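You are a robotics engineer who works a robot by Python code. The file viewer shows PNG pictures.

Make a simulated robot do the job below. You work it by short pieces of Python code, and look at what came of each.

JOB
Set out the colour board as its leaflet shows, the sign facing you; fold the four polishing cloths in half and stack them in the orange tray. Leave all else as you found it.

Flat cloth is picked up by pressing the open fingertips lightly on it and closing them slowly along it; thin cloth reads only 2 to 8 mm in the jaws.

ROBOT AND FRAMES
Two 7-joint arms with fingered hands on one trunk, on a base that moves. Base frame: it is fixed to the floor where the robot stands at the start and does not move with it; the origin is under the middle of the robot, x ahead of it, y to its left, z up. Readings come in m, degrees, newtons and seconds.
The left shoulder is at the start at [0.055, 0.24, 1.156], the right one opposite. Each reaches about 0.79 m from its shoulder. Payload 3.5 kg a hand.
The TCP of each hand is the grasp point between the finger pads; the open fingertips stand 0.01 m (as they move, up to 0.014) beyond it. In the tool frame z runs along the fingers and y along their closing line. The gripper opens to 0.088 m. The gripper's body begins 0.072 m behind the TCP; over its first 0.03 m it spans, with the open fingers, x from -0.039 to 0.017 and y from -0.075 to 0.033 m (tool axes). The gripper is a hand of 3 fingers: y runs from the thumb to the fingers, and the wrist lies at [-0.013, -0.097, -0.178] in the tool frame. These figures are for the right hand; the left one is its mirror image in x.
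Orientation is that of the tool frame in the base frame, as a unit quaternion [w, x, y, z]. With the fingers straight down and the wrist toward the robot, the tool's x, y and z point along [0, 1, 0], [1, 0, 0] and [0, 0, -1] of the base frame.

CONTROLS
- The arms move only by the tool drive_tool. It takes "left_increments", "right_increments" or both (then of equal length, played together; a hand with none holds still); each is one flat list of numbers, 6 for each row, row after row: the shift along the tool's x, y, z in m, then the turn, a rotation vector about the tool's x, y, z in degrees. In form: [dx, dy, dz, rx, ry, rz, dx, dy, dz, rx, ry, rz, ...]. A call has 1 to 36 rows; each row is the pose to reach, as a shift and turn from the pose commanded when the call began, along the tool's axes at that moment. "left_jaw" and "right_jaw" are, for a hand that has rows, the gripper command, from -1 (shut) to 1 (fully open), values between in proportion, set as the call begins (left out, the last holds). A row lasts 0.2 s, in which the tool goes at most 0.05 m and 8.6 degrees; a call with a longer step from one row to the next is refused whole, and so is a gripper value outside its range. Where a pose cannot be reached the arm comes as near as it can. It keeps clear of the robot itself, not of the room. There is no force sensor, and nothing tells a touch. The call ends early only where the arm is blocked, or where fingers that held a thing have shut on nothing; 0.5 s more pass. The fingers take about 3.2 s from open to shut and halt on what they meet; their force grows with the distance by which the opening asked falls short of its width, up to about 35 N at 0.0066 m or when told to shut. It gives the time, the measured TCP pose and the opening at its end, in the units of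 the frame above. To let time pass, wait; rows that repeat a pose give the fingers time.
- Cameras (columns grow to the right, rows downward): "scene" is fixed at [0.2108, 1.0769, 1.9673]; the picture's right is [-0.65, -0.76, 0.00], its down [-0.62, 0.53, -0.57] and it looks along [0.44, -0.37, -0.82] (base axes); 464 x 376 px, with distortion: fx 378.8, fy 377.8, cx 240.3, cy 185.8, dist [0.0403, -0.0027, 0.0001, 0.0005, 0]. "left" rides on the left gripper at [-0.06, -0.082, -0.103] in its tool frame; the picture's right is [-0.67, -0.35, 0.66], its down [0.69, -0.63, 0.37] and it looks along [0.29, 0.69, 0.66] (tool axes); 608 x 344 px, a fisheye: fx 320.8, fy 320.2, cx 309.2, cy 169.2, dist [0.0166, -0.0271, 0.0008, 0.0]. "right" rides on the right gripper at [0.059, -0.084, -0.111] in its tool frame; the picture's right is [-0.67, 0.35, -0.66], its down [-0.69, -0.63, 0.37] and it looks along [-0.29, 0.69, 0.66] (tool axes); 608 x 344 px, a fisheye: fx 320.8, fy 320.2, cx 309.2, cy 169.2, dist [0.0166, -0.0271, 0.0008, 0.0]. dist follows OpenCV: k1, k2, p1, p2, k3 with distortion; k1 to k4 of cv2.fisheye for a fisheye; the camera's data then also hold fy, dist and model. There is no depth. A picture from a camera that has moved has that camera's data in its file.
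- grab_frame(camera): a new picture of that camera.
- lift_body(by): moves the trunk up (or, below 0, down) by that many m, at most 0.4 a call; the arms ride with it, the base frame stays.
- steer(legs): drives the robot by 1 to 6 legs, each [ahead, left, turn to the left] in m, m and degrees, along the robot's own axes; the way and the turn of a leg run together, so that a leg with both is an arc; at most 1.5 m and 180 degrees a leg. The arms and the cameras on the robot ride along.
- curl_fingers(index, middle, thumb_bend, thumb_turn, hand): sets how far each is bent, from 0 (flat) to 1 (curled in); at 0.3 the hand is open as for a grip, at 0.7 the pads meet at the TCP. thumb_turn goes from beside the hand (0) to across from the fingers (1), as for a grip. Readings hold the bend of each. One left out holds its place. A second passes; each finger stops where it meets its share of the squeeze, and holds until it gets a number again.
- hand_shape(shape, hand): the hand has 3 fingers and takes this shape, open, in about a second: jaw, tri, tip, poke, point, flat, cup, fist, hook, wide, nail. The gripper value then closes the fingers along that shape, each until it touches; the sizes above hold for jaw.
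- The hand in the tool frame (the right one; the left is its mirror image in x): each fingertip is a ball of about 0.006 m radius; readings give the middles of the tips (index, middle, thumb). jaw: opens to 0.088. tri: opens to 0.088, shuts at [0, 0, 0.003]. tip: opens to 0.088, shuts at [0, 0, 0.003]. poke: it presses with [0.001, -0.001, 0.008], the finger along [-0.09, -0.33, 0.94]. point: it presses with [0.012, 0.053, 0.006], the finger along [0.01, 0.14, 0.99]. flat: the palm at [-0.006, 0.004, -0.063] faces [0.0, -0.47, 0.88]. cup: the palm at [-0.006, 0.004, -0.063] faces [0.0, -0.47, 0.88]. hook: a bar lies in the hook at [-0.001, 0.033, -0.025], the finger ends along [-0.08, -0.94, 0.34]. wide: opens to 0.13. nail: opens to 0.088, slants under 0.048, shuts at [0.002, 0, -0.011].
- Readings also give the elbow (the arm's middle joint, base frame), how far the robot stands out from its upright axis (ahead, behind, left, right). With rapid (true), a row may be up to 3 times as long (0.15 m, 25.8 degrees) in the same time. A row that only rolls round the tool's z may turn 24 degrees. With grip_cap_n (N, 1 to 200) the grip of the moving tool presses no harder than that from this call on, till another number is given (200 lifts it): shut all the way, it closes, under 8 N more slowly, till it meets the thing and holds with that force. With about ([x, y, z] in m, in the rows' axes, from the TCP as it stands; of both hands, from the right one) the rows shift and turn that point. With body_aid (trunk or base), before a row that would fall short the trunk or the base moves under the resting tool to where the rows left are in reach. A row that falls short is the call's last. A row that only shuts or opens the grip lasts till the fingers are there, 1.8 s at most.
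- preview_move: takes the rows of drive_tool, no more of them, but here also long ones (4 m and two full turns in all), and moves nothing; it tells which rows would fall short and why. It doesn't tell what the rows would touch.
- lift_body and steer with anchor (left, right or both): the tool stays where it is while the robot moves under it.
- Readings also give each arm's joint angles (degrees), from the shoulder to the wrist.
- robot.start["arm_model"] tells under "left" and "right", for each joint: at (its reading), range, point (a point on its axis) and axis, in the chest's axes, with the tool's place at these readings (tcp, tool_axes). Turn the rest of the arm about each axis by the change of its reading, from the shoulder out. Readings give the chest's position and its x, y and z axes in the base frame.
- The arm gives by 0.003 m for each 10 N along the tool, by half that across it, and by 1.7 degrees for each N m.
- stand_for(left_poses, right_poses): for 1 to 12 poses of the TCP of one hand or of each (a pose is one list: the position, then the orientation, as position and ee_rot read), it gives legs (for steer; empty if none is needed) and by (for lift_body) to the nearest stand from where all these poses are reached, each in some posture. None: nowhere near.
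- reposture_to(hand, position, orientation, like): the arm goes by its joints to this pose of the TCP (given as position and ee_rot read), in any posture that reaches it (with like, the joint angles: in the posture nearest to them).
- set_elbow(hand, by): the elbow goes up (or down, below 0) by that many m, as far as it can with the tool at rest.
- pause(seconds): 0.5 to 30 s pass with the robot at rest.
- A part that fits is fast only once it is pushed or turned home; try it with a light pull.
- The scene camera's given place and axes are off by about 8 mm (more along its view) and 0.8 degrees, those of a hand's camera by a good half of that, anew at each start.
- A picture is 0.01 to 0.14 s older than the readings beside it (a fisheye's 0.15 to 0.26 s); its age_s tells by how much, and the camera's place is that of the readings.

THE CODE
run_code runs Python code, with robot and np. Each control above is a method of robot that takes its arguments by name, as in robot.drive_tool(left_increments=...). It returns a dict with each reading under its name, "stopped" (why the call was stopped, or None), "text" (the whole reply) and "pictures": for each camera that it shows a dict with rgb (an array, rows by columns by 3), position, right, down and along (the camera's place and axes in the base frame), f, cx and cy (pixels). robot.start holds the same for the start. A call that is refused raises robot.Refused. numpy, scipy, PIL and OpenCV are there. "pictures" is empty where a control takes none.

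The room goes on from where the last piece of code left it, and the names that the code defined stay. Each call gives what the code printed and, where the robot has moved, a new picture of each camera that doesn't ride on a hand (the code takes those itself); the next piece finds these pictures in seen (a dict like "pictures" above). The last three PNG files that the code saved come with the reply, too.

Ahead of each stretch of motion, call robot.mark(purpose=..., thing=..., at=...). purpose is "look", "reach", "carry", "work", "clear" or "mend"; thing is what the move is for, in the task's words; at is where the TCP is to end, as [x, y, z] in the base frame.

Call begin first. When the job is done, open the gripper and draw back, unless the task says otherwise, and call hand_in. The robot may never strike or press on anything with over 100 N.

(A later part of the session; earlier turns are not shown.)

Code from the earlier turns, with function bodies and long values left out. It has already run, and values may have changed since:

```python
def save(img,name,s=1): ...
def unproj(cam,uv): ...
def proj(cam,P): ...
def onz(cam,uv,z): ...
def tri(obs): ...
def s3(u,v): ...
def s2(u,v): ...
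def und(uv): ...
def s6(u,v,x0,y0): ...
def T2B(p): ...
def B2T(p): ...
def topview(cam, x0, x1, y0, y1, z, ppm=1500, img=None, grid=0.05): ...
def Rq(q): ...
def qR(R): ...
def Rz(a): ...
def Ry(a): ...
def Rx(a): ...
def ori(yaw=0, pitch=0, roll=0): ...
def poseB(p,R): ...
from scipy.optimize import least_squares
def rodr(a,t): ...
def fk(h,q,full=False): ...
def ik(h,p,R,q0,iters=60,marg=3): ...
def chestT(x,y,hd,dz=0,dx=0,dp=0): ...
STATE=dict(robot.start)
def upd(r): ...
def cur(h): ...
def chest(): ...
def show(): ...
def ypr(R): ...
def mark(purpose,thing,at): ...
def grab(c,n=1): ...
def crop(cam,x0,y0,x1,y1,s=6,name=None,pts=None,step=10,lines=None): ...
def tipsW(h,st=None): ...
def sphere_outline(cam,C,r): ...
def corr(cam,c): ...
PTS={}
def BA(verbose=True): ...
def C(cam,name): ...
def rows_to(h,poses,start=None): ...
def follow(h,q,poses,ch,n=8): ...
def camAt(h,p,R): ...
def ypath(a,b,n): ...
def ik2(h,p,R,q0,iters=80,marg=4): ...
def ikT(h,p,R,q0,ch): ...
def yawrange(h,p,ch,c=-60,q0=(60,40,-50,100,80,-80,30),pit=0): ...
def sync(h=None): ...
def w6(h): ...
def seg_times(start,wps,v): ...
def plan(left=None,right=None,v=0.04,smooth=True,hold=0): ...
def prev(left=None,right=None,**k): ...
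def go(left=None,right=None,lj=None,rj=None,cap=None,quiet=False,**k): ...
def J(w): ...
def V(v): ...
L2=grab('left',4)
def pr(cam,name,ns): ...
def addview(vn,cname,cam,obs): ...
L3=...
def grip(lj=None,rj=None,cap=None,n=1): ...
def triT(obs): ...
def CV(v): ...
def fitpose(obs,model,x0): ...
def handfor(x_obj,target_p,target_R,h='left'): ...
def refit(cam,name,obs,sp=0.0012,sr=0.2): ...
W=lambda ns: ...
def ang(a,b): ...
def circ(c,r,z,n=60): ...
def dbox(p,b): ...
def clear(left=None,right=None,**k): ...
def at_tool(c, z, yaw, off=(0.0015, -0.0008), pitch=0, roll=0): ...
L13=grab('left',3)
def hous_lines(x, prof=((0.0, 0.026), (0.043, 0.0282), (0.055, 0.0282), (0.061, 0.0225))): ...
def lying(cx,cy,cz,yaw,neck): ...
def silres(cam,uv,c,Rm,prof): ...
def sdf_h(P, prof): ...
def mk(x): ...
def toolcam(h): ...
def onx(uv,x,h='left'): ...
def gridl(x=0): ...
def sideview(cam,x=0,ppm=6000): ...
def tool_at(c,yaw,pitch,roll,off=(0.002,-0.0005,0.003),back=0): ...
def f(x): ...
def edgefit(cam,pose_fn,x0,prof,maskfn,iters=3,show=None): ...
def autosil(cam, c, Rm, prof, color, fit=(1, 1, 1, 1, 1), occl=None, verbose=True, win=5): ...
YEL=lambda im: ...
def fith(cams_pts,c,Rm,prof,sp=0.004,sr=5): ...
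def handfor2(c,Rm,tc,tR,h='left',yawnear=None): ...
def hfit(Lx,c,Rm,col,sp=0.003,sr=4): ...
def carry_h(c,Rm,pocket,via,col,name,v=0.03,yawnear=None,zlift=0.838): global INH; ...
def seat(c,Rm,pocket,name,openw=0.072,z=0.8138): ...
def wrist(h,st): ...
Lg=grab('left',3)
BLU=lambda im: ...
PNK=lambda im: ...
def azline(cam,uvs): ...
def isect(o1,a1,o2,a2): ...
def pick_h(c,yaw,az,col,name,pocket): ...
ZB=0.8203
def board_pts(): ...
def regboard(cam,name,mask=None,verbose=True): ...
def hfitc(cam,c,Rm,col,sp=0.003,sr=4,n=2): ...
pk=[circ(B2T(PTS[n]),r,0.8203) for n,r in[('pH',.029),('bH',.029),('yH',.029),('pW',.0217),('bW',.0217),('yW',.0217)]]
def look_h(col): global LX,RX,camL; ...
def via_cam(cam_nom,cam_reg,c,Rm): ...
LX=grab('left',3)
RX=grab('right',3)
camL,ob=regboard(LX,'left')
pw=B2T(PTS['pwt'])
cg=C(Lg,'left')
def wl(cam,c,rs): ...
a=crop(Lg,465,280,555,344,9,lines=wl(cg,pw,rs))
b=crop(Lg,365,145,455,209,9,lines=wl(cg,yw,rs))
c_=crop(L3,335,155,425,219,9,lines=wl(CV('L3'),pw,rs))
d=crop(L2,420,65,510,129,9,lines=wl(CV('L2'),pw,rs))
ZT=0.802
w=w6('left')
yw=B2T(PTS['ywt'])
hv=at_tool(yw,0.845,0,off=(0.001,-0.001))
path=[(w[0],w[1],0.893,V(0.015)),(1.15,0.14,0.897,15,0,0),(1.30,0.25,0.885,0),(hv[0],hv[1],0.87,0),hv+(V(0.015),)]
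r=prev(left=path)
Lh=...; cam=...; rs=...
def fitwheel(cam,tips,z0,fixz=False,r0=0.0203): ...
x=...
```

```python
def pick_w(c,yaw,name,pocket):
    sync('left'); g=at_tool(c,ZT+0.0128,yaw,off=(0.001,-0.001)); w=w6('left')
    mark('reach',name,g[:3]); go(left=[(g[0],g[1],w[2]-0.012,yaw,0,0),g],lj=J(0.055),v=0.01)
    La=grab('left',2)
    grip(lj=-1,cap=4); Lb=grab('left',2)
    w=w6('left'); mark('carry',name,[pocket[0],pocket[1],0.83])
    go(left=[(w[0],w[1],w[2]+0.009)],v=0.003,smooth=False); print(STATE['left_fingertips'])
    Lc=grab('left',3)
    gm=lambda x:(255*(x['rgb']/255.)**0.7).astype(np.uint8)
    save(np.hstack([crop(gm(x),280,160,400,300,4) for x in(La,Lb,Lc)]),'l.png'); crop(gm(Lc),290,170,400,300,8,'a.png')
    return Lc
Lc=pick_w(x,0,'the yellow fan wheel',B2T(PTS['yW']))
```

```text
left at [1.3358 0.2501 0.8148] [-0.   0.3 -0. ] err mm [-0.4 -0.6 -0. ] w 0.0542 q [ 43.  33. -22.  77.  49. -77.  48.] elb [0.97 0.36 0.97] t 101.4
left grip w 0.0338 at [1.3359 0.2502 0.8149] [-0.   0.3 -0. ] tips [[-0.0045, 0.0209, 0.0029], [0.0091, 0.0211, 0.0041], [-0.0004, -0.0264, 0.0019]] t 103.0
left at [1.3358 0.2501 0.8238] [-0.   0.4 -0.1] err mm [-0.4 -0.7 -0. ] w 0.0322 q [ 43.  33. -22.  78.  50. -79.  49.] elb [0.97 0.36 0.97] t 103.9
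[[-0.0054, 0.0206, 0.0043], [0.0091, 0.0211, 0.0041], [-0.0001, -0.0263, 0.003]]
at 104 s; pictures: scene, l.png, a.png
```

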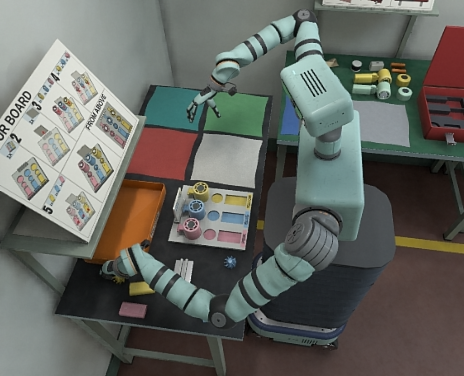

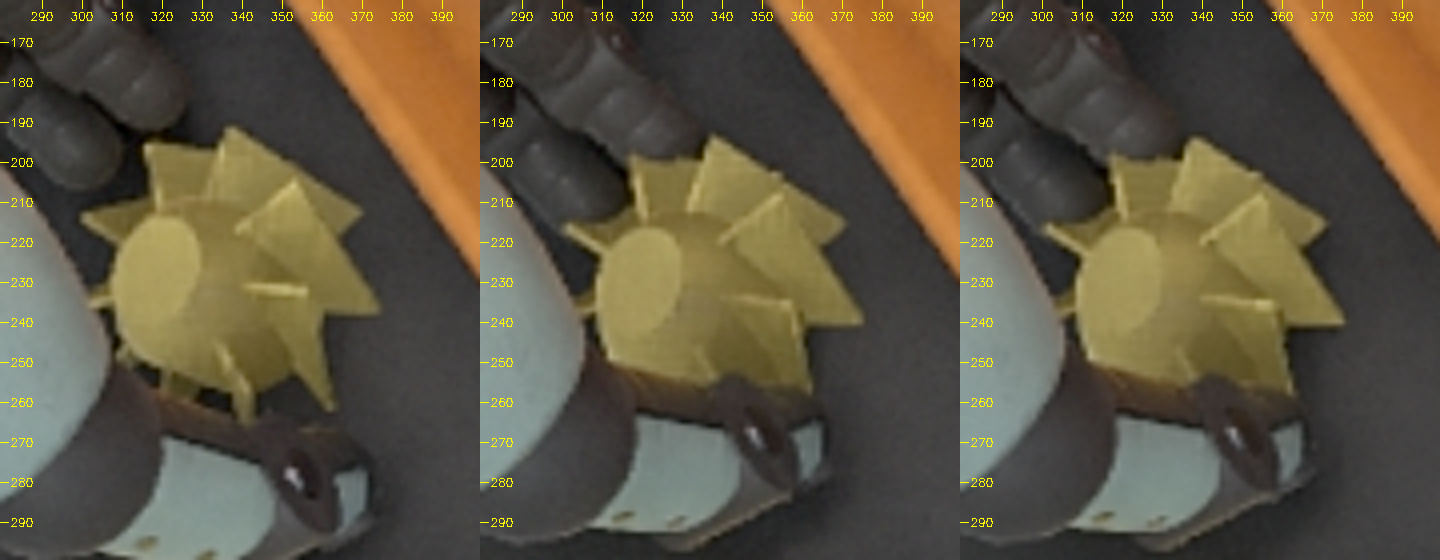

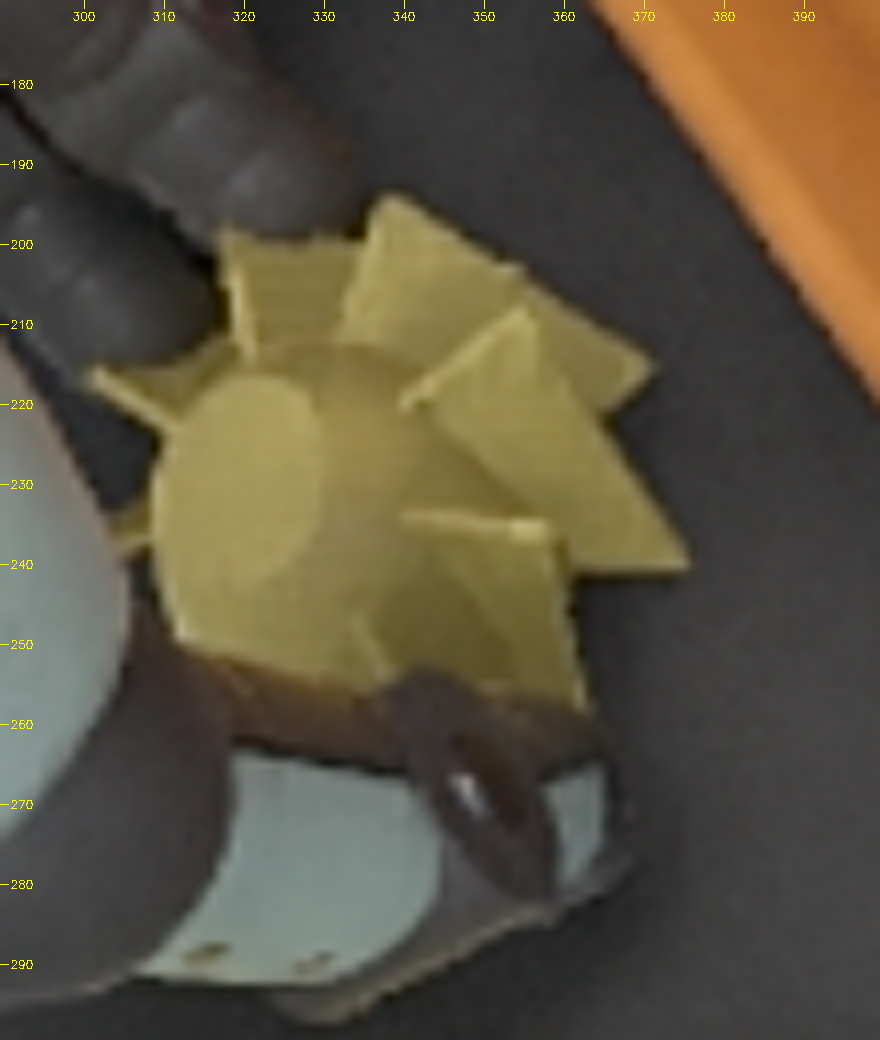

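```python
def carry_w(Lc,tips,pocket,via,name,yaw=-90,zl=0.846):
    global WIN
    p0,R0_=cur('left'); x=fitwheel(C(Lc,'left'),tips,p0[2]+0.0022,True); WIN=R0_.T@(x-p0); print('in tool',WIN)
    w=w6('left'); R=ori(yaw); p=np.r_[pocket[:2],ZB+0.015+0.005]-R@WIN; tg=(*p,yaw,0,0)
    path=[(w[0],w[1],zl,V(0.01))]+[(x_,y_,zl,yw_,0,0) for x_,y_,yw_ in via]+[(p[0]-0.002,p[1],zl,yaw,0,0),tg+(V(0.008),)]
    clear(left=path); r=prev(left=path,v=0.035)
    if 'every row' not in r['text']: return
    mark('carry',name,p); r=go(left=path,v=0.035)
    return look_w()
def look_w():
    global LX,RX,camL
    LX=grab('left',3); RX=grab('right',3); p0,R0_=cur('left'); camL,ob=regboard(LX,'left')
    c,Rm=via_cam(C(LX,'left'),camL,p0+R0_@WIN,np.eye(3)); print('wheel top centre',c,STATE['left_fingertips'])
    gm=(255*(LX['rgb']/255.)**0.7).astype(np.uint8)
    crop(gm,270,140,450,320,6,'l.png',lines=[proj(camL,l) for l in pk]+[proj(camL,circ(c,0.0203,c[2])),proj(camL,circ(c,0.0203,c[2]-0.0145))])
    crop(RX,0,40,130,200,6,'r.png')
    return c
cw=carry_w(Lc,[(300.7,215.7),(317.5,198),(338,194),(355,208),(358.5,235.5)],B2T(PTS['yW']),[(1.2,0.255,-25),(1.06,0.17,-75),(1.05,0.05,-90),(1.055,-0.06,-90)],'the yellow fan wheel')
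```

```text
wheel [1.3332 0.2524 0.826 ] r [0.0206 0.0203 0.0202 0.0202 0.0207] az [-135.  -95.  -54.  -15.   24.]
in tool [ 0.0023 -0.0025 -0.0022]
left {'wrist': 0.121, 'flange': 0.178, 'cam': 0.185, 'knuckle': 0.209}
22 rows: every row is in reach
left 
left at [ 1.0706 -0.0915  0.8368] [-89.6  -0.1   0.3] err mm [ 0.5 -2.  -1.3] w 0.0332 q [ 46.  15. -50. 103.  79. -89.   9.] elb [0.98 0.26 0.94] t 108.8
reg n 54 med 0.24694747540353365 [ 0.1  0.1 -1.1] [-0.09  0.02 -0.3 ]
wheel top centre [ 1.0726 -0.0879  0.8395] [[-0.0051, 0.0213, 0.0024], [0.0093, 0.0206, 0.0037], [-0.0005, -0.0262, 0.0025]]
at 109 s; pictures: scene, l.png, r.png
```

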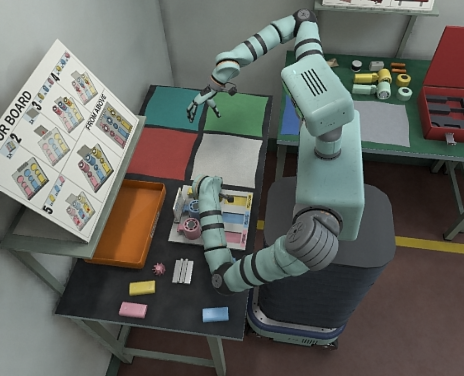

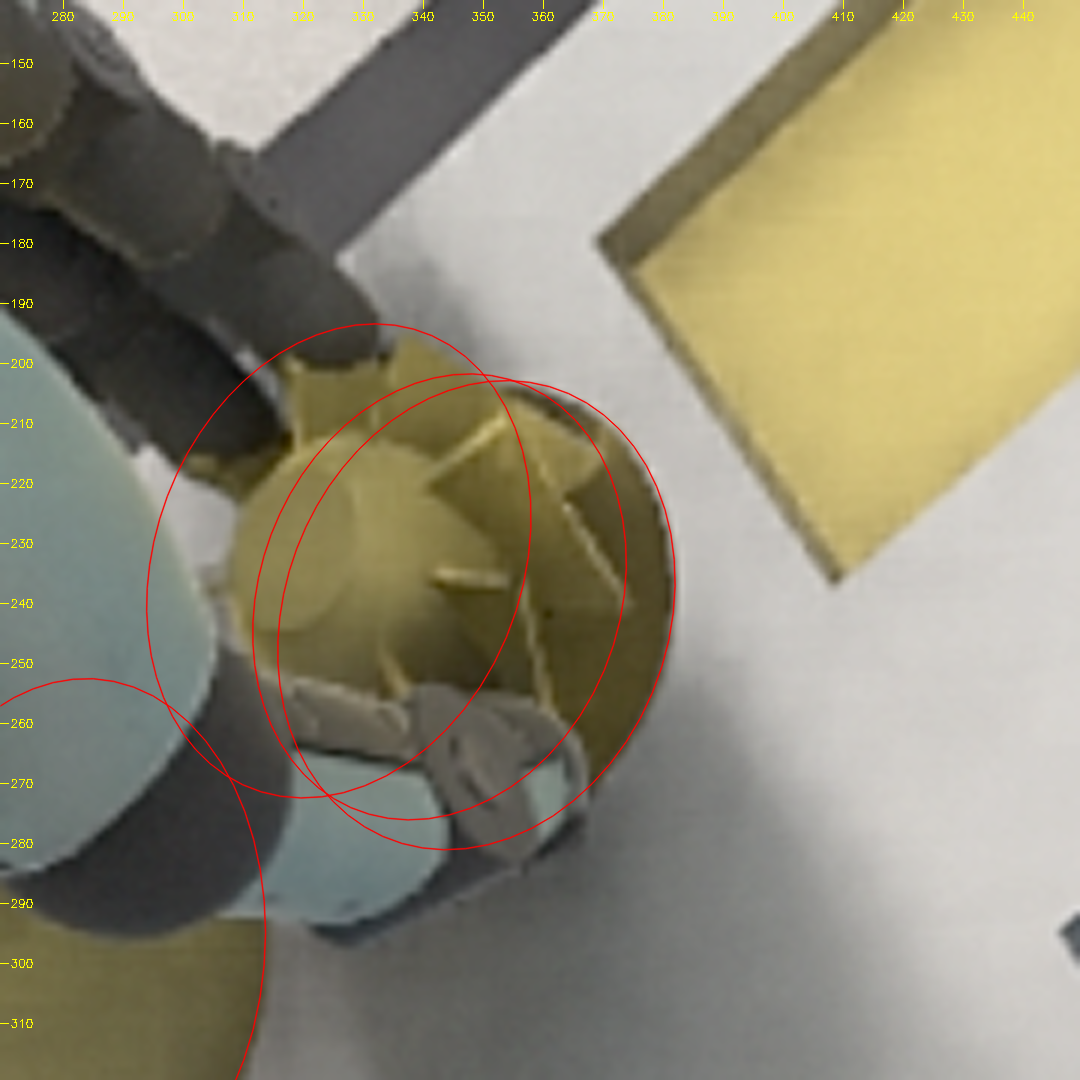

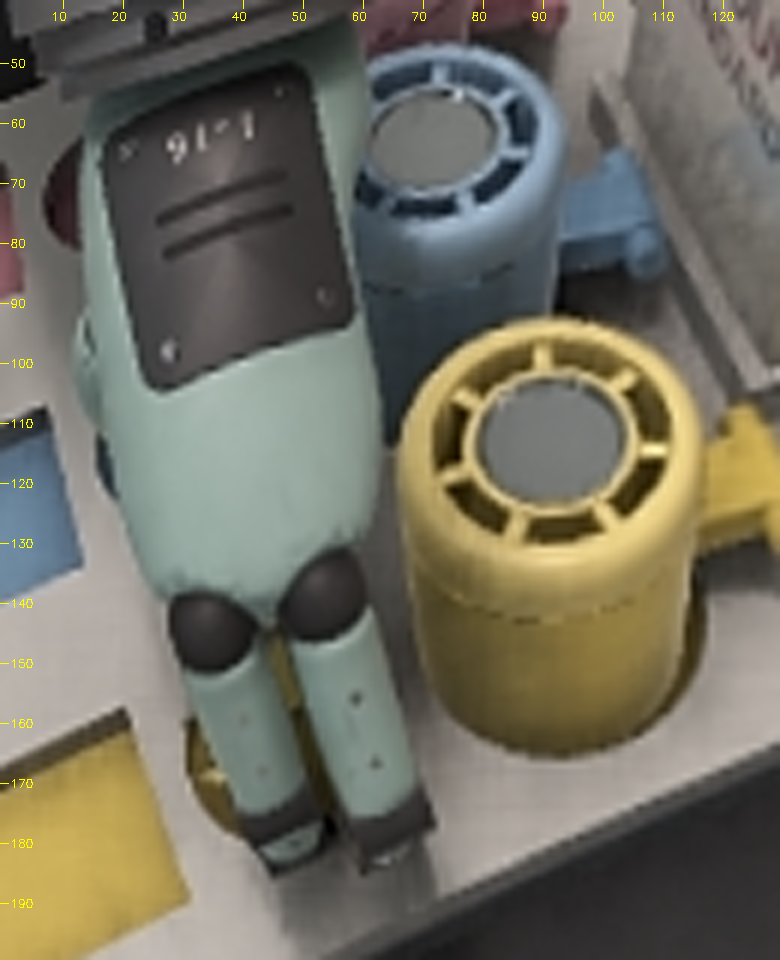

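```python
def seat_w(c,pocket,name,openw=0.052):
    global LX,RX,camL
    w=w6('left'); d=pocket[:2]-c[:2]; dz=(ZB+0.0115)-c[2]; print(d,dz)
    go(left=[(w[0]+d[0],w[1]+d[1],w[2]-0.002),(w[0]+d[0],w[1]+d[1],w[2]+dz)],v=0.003,smooth=False)
    La=grab('left',2)
    mark('clear',name,[w[0],w[1],0.86]); grip(lj=J(openw))
    LX=grab('left',3); camL,ob=regboard(LX,'left'); gm=lambda x:(255*(x['rgb']/255.)**0.7).astype(np.uint8)
    save(np.hstack([crop(gm(La),280,160,410,300,6),crop(gm(LX),280,160,410,300,6,lines=[proj(camL,circ(pocket,0.0203,0.8293))])]),'l.png')
seat_w(cw+[0.0006,0.0003,0],B2T(PTS['yW']),'the yellow fan wheel')
```

```text
[-0.0007  0.0007] -0.0076847197633606035
left at [ 1.07   -0.0904  0.8302] [-89.6  -0.    0.3] err mm [ 0.6 -1.7 -0.2] w 0.0332 q [ 46.  16. -50. 103.  78. -88.   8.] elb [0.97 0.26 0.94] t 109.6
left grip w 0.0527 at [ 1.07   -0.0904  0.8303] [-89.6  -0.    0.3] tips [[-0.0047, 0.032, 0.0044], [0.0084, 0.0328, 0.0033], [-0.0002, -0.0317, 0.0023]] t 110.9
reg n 52 med 0.2700471925158571 [ 0.4 -0.2 -0.9] [-0.05  0.06 -0.29]
at 111 s; pictures: scene, l.png
```

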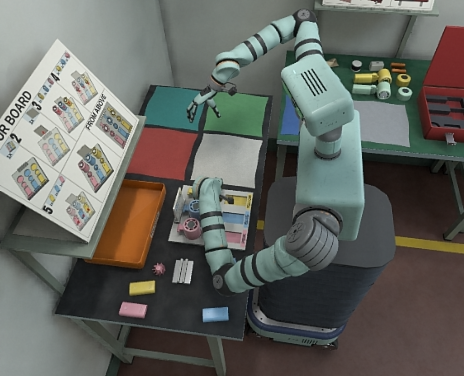

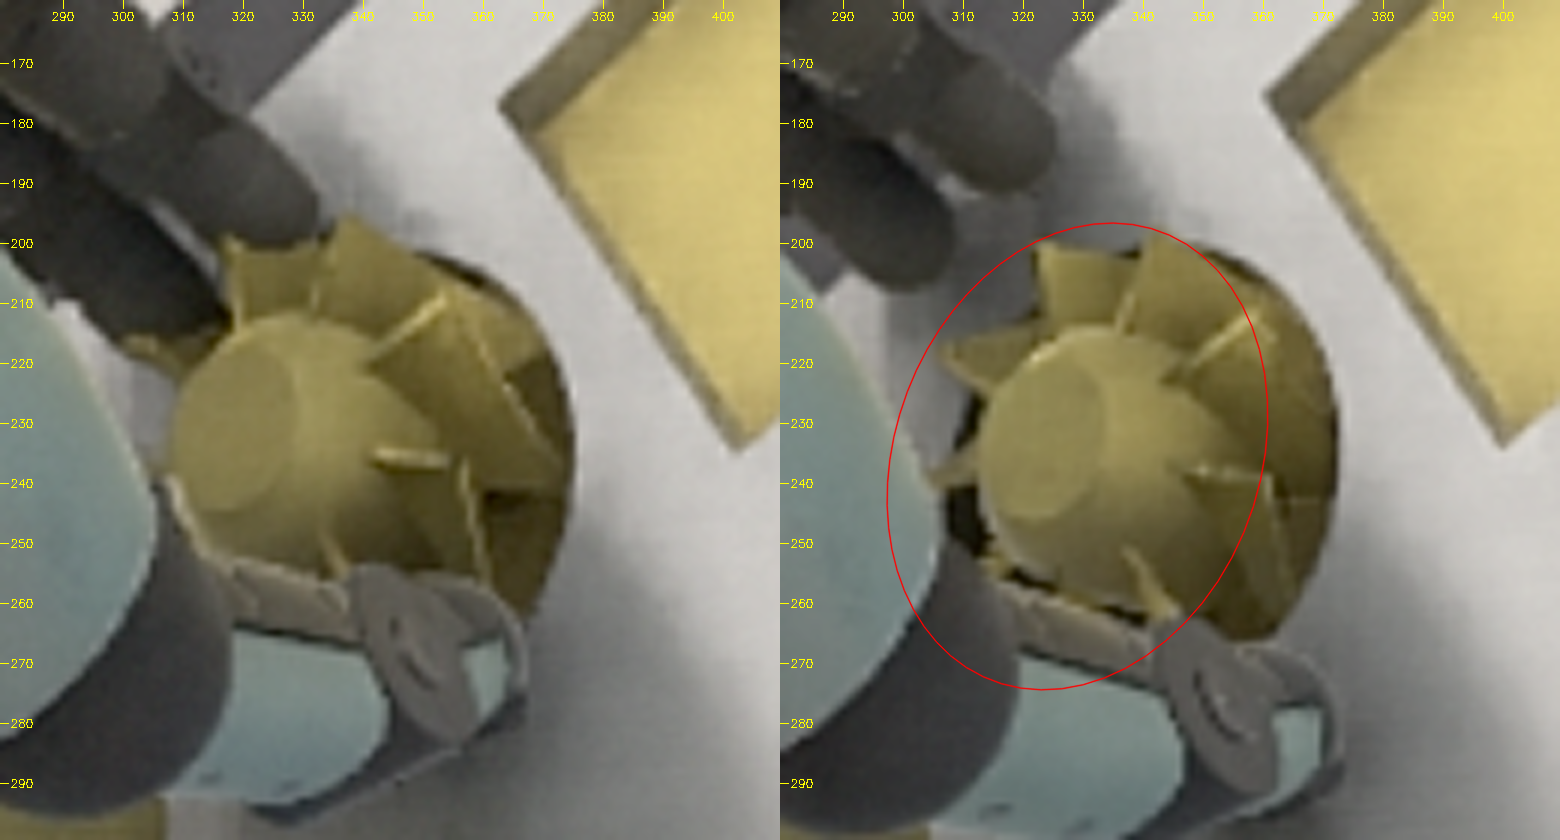

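```python
def hover_w(c,yaw,via,name,z=0.845):
    global Lh
    w=w6('left'); hv=at_tool(c,z,yaw,off=(0.001,-0.001))
    path=[(w[0]-0.002,w[1],0.852,V(0.015))]+via+[hv]
    clear(left=path); r=prev(left=path+[at_tool(c,0.815,yaw)])
    if 'every row' not in r['text']: return
    mark('reach',name,[c[0],c[1],0.815]); go(left=path,v=0.04); Lh=grab('left',4)
    crop((255*(Lh['rgb']/255.)**0.7).astype(np.uint8),300,170,440,310,7,'l.png',lines=[proj(C(Lh,'left'),circ(c,0.0203,0.817))])
hover_w((0.9886,0.152),-115,[(1.045,-0.03,0.855,-95),(1.01,0.11,0.855,-112)],'the blue fan wheel')
```

```text
left {'wrist': 0.23, 'flange': 0.27, 'cam': 0.329, 'knuckle': 0.302}
10 rows: every row is in reach
left 
left at [0.9867 0.1505 0.8443] [-114.9    0.2    0.3] err mm [-0.5 -1.  -0.7] w 0.0527 q [ 25.  55. -34. 130. 114. -94. -28.] elb [0.87 0.47 0.99] t 113.0
at 113 s; pictures: scene, l.png
```

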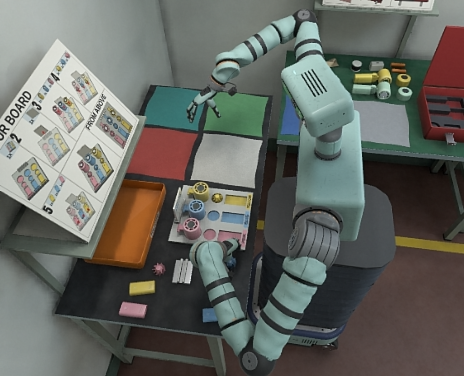

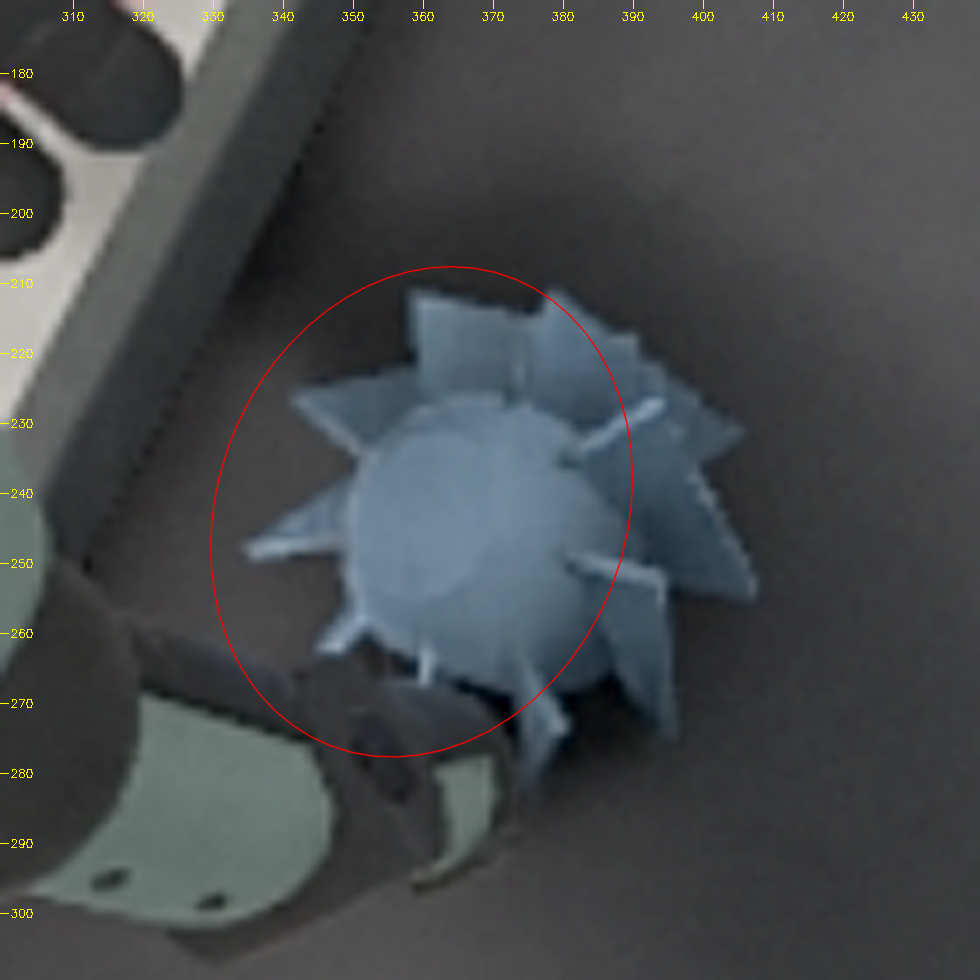

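```python
x=fitwheel(C(Lh,'left'),[(334.5,248.3),(341.3,226.5),(358.5,211.3),(378.5,211),(394,227),(394.5,252.5),(380,275)],0.817,True)
Lc=pick_w(x,-115,'the blue fan wheel',B2T(PTS['bW']))
```

```text
wheel [0.9881 0.1562 0.817 ] r [0.0204 0.0204 0.0206 0.0203 0.0203 0.0202 0.0208] az [-176. -137.  -96.  -57.   63.  103.  143.]
left at [0.9866 0.1558 0.8145] [-115.    -0.2   -0.1] err mm [-0.1  0.1 -0.3] w 0.0549 q [ 22.  54. -35. 126. 111. -93. -32.] elb [0.86 0.46 0.98] t 114.3
left grip w 0.0341 at [0.9869 0.1558 0.8145] [-114.9   -0.2   -0.1] tips [[-0.0048, 0.0209, 0.003], [0.0089, 0.0221, 0.0025], [0.0005, -0.026, 0.0022]] t 115.8
left at [0.9869 0.1555 0.8233] [-114.9   -0.2   -0.1] err mm [ 0.1 -0.3 -0.5] w 0.0332 q [ 23.  54. -35. 127. 112. -94. -31.] elb [0.86 0.46 0.98] t 116.9
[[-0.0049, 0.0208, 0.0042], [0.0092, 0.0221, 0.0038], [-0.0002, -0.0249, 0.0018]]
at 117 s; pictures: scene, l.png, a.png
```

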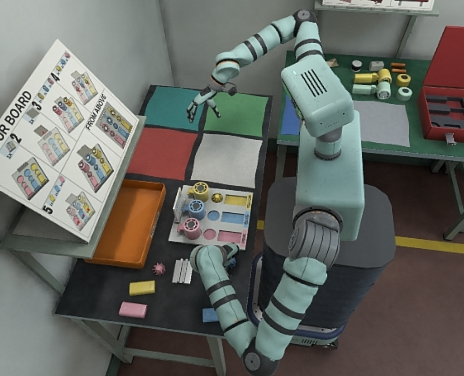

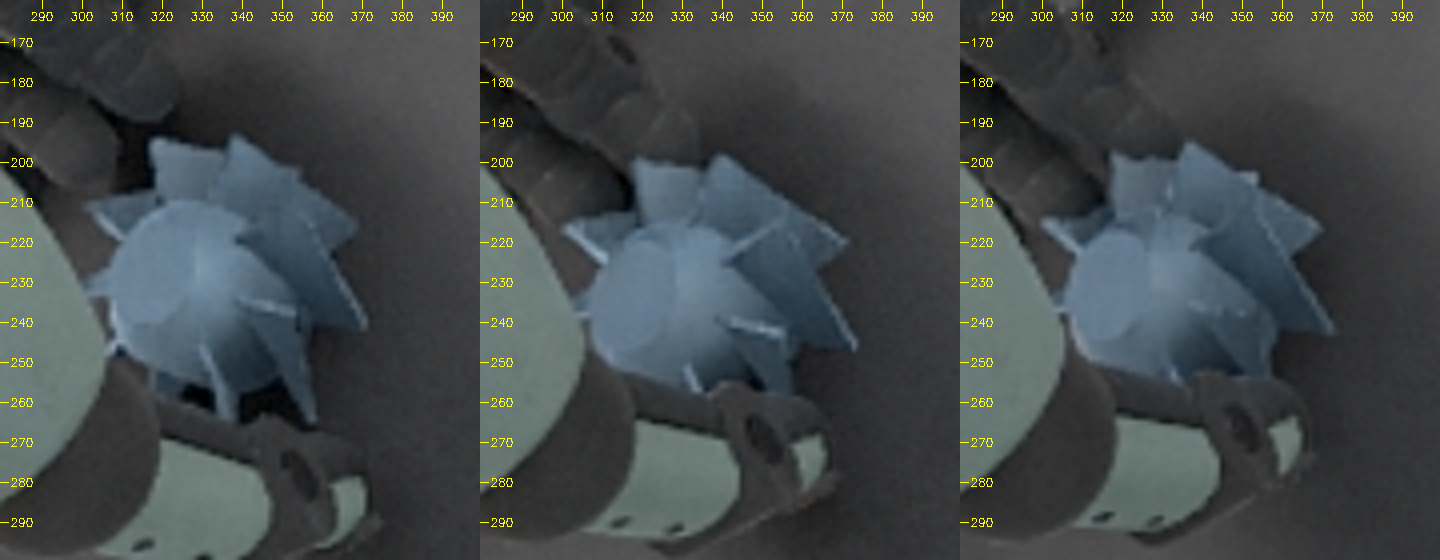

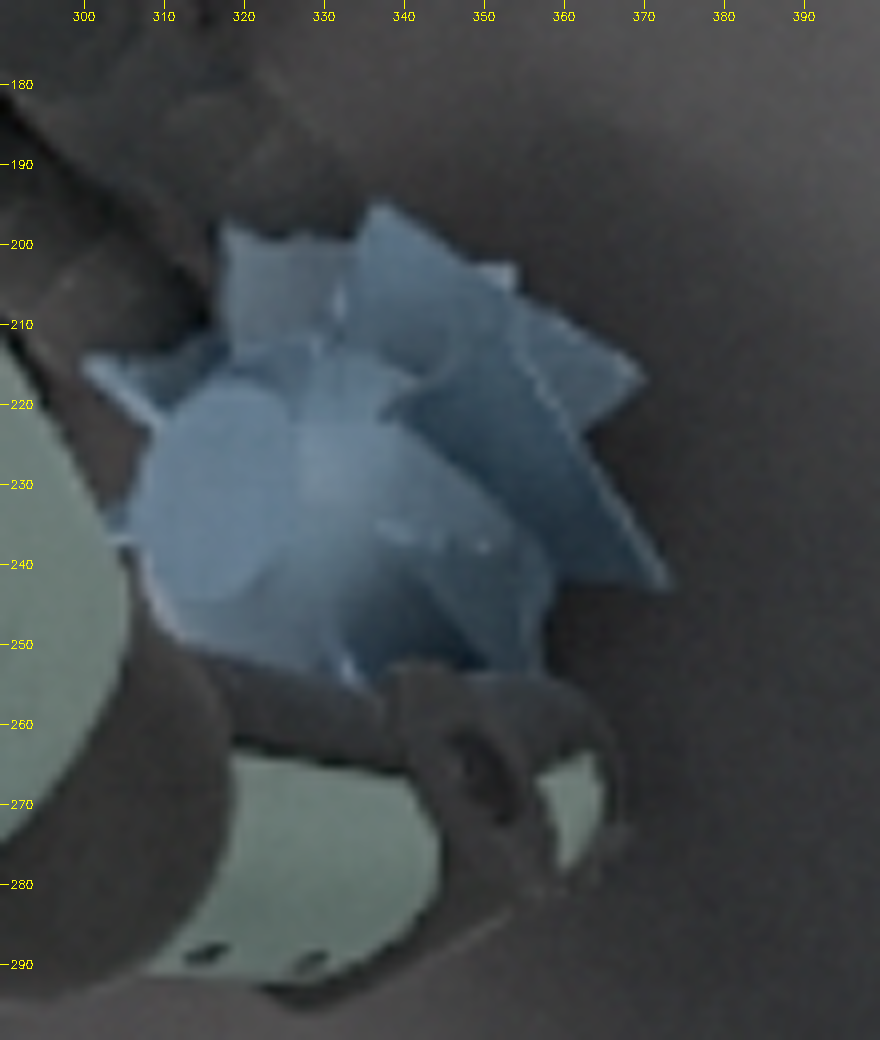

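```python
cw=carry_w(Lc,[(299.8,214.5),(317.5,197.5),(337,195),(353,210),(355,238.5)],B2T(PTS['bW']),[(1.03,0.07,-98)],'the blue fan wheel',zl=0.843)
```

```text
wheel [0.9907 0.1559 0.8255] r [0.0204 0.0202 0.0203 0.0203 0.0204] az [-172. -135.  -94.  107.  148.]
in tool [ 0.0033 -0.002  -0.0022]
left {'wrist': 0.23, 'flange': 0.272, 'cam': 0.33, 'knuckle': 0.304}
9 rows: every row is in reach
left 
left at [ 1.0703 -0.0132  0.8368] [-89.8  -0.2   0.1] err mm [ 0.7 -0.8 -1.3] w 0.0329 q [ 40.  27. -45. 112.  86. -90.   5.] elb [0.95 0.33 0.94] t 119.2
reg n 87 med 0.18699287574195902 [ 0.5  0.3 -0.9] [-0.02  0.19 -0.22]
wheel top centre [ 1.0728 -0.0099  0.8387] [[-0.0049, 0.0208, 0.0042], [0.0101, 0.0223, 0.0026], [-0.0001, -0.0254, 0.0037]]
at 119 s; pictures: scene, l.png, r.png
```

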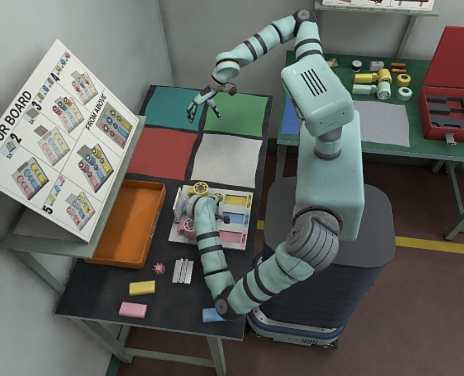

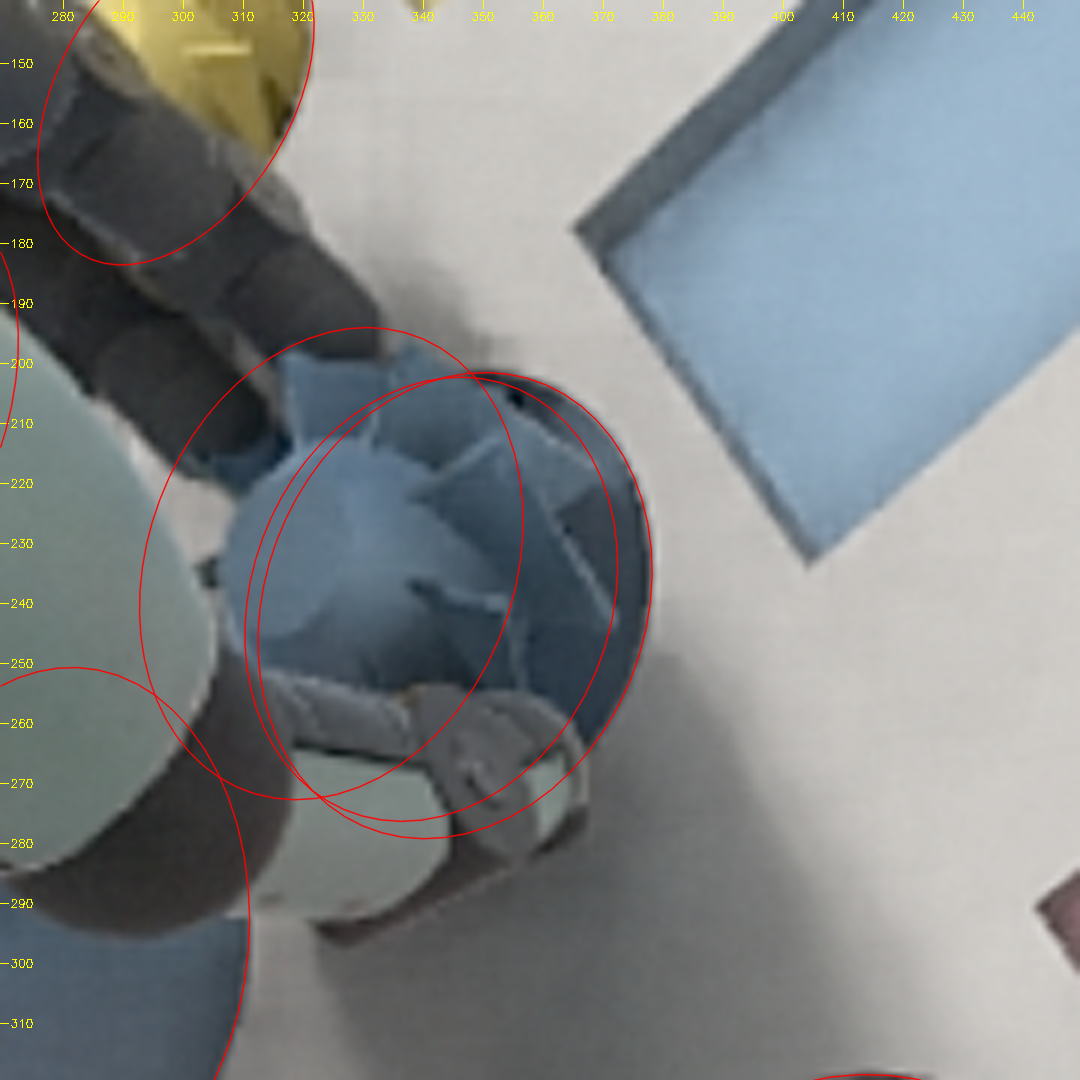

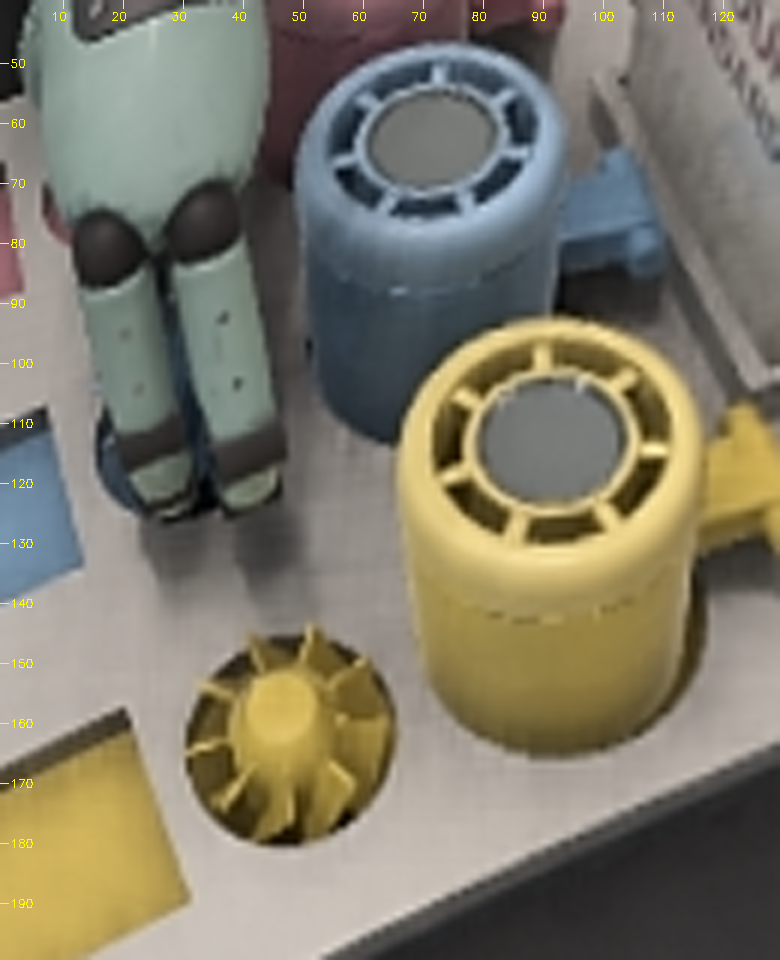

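```python
seat_w(cw+[0.0001,0.0006,0],B2T(PTS['bW']),'the blue fan wheel')
import shutil; shutil.copy('l.png','a.png')
hover_w(B2T(PTS['pwt']),-90,[(1.06,0.10,0.856,-90),(1.10,0.18,0.856,-90)],'the pink fan wheel')
RX=grab('right',3); crop(RX,0,40,130,200,5,'r.png')
```

```text
[-0.    -0.001] -0.0069239283065487545
left at [ 1.0702 -0.0142  0.8305] [-89.8  -0.2   0.1] err mm [ 0.6 -0.8 -0.7] w 0.0325 q [ 40.  27. -46. 112.  85. -89.   4.] elb [0.95 0.33 0.94] t 120.1
left grip w 0.0536 at [ 1.0702 -0.0141  0.8304] [-89.8  -0.2   0.1] tips [[-0.005, 0.0319, 0.0037], [0.0092, 0.0322, 0.003], [-0.0002, -0.0328, 0.003]] t 121.3
reg n 88 med 0.2252079783394293 [ 0.8  0.2 -1. ] [-0.03  0.02 -0.16]
left {'wrist': 0.12, 'flange': 0.185, 'cam': 0.219, 'knuckle': 0.22}
12 rows: every row is in reach
left 
left at [1.2164 0.2061 0.8448] [-89.8  -0.1   0.1] err mm [ 0.3  0.2 -0.2] w 0.0542 q [ 44.  45. -28.  82. 117. -97. -34.] elb [0.96 0.41 1.  ] t 124.1
at 124 s; pictures: scene, a.png, l.png, r.png
```

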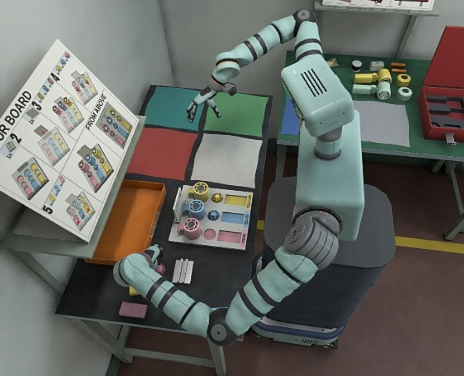

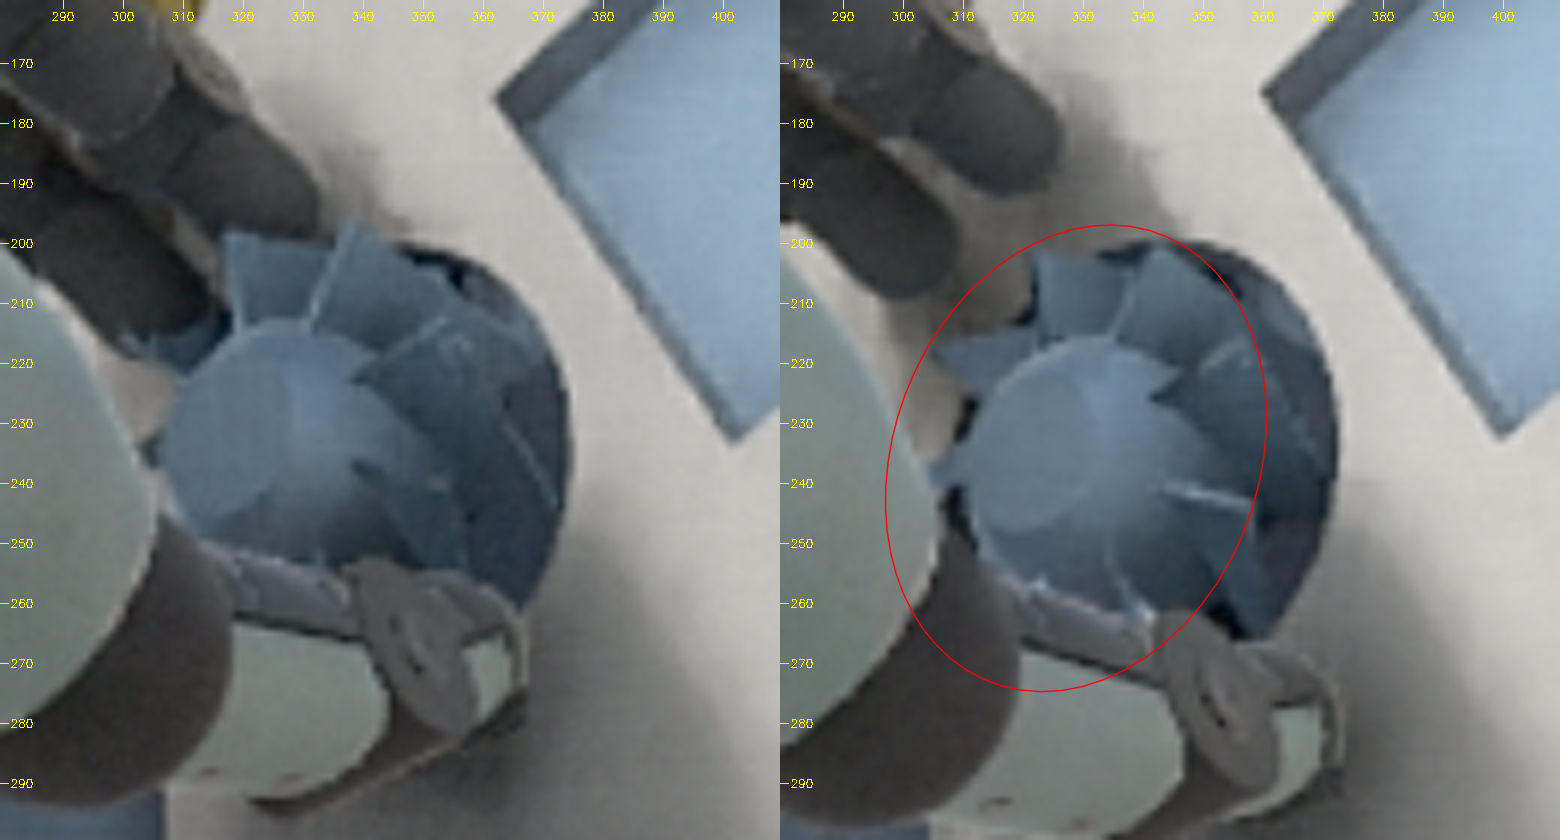

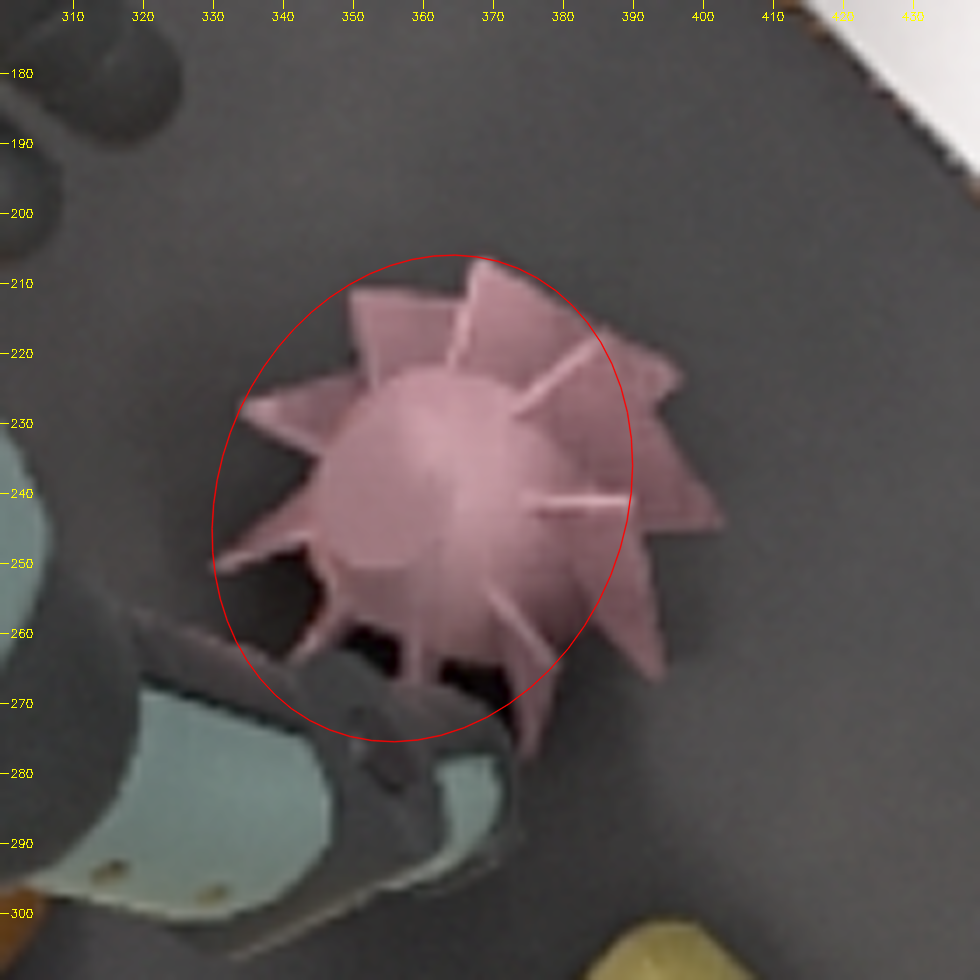

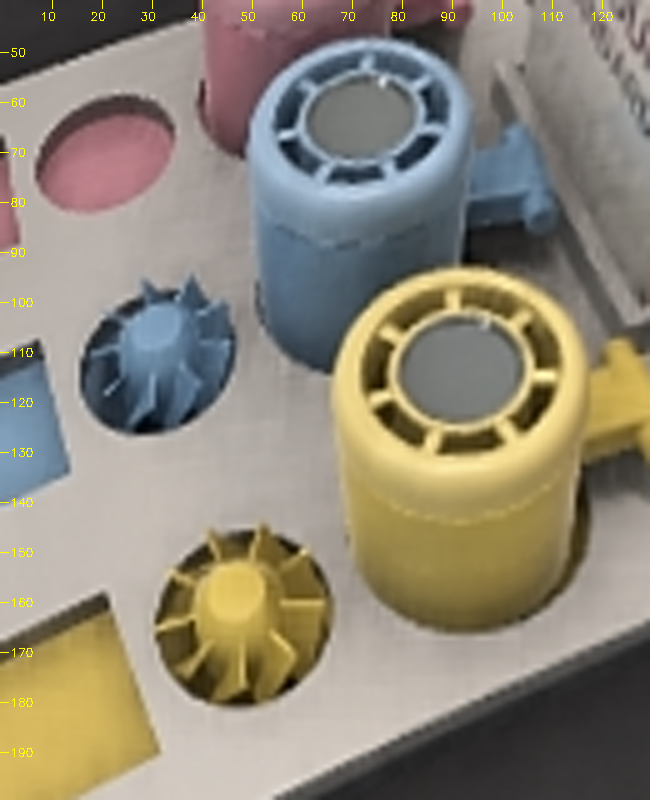

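```python
x=fitwheel(C(Lh,'left'),[(330,251),(333.7,228),(349.7,211),(368.5,206.3),(385.5,217.7),(390,241),(379,264.5)],0.817,True)
Lc=pick_w(x,-90,'the pink fan wheel',B2T(PTS['pW']))
```

```text
wheel [1.2171 0.2072 0.817 ] r [0.0205 0.0206 0.0199 0.0204 0.0206 0.0204 0.0202] az [-142. -104.  -61.  -20.   99.  139.  178.]
left at [1.2161 0.206  0.8151] [-90.3  -0.1   0. ] err mm [-0.  -0.1  0.3] w 0.057 q [ 42.  42. -28.  79. 114. -95. -39.] elb [0.96 0.4  0.99] t 125.3
left grip w 0.0338 at [1.2161 0.2062 0.8152] [-90.3  -0.3  -0. ] tips [[-0.0056, 0.0211, 0.0023], [0.0099, 0.021, 0.0033], [0.0005, -0.0269, 0.0026]] t 127.1
left at [1.2157 0.2059 0.8236] [-90.2  -0.3  -0. ] err mm [-0.4 -0.2 -0.2] w 0.0338 q [ 43.  43. -28.  80. 115. -96. -37.] elb [0.96 0.4  0.99] t 128.0
[[-0.0056, 0.0211, 0.0023], [0.0099, 0.021, 0.0033], [0.0003, -0.0269, 0.002]]
at 128 s; pictures: scene, l.png, a.png
```

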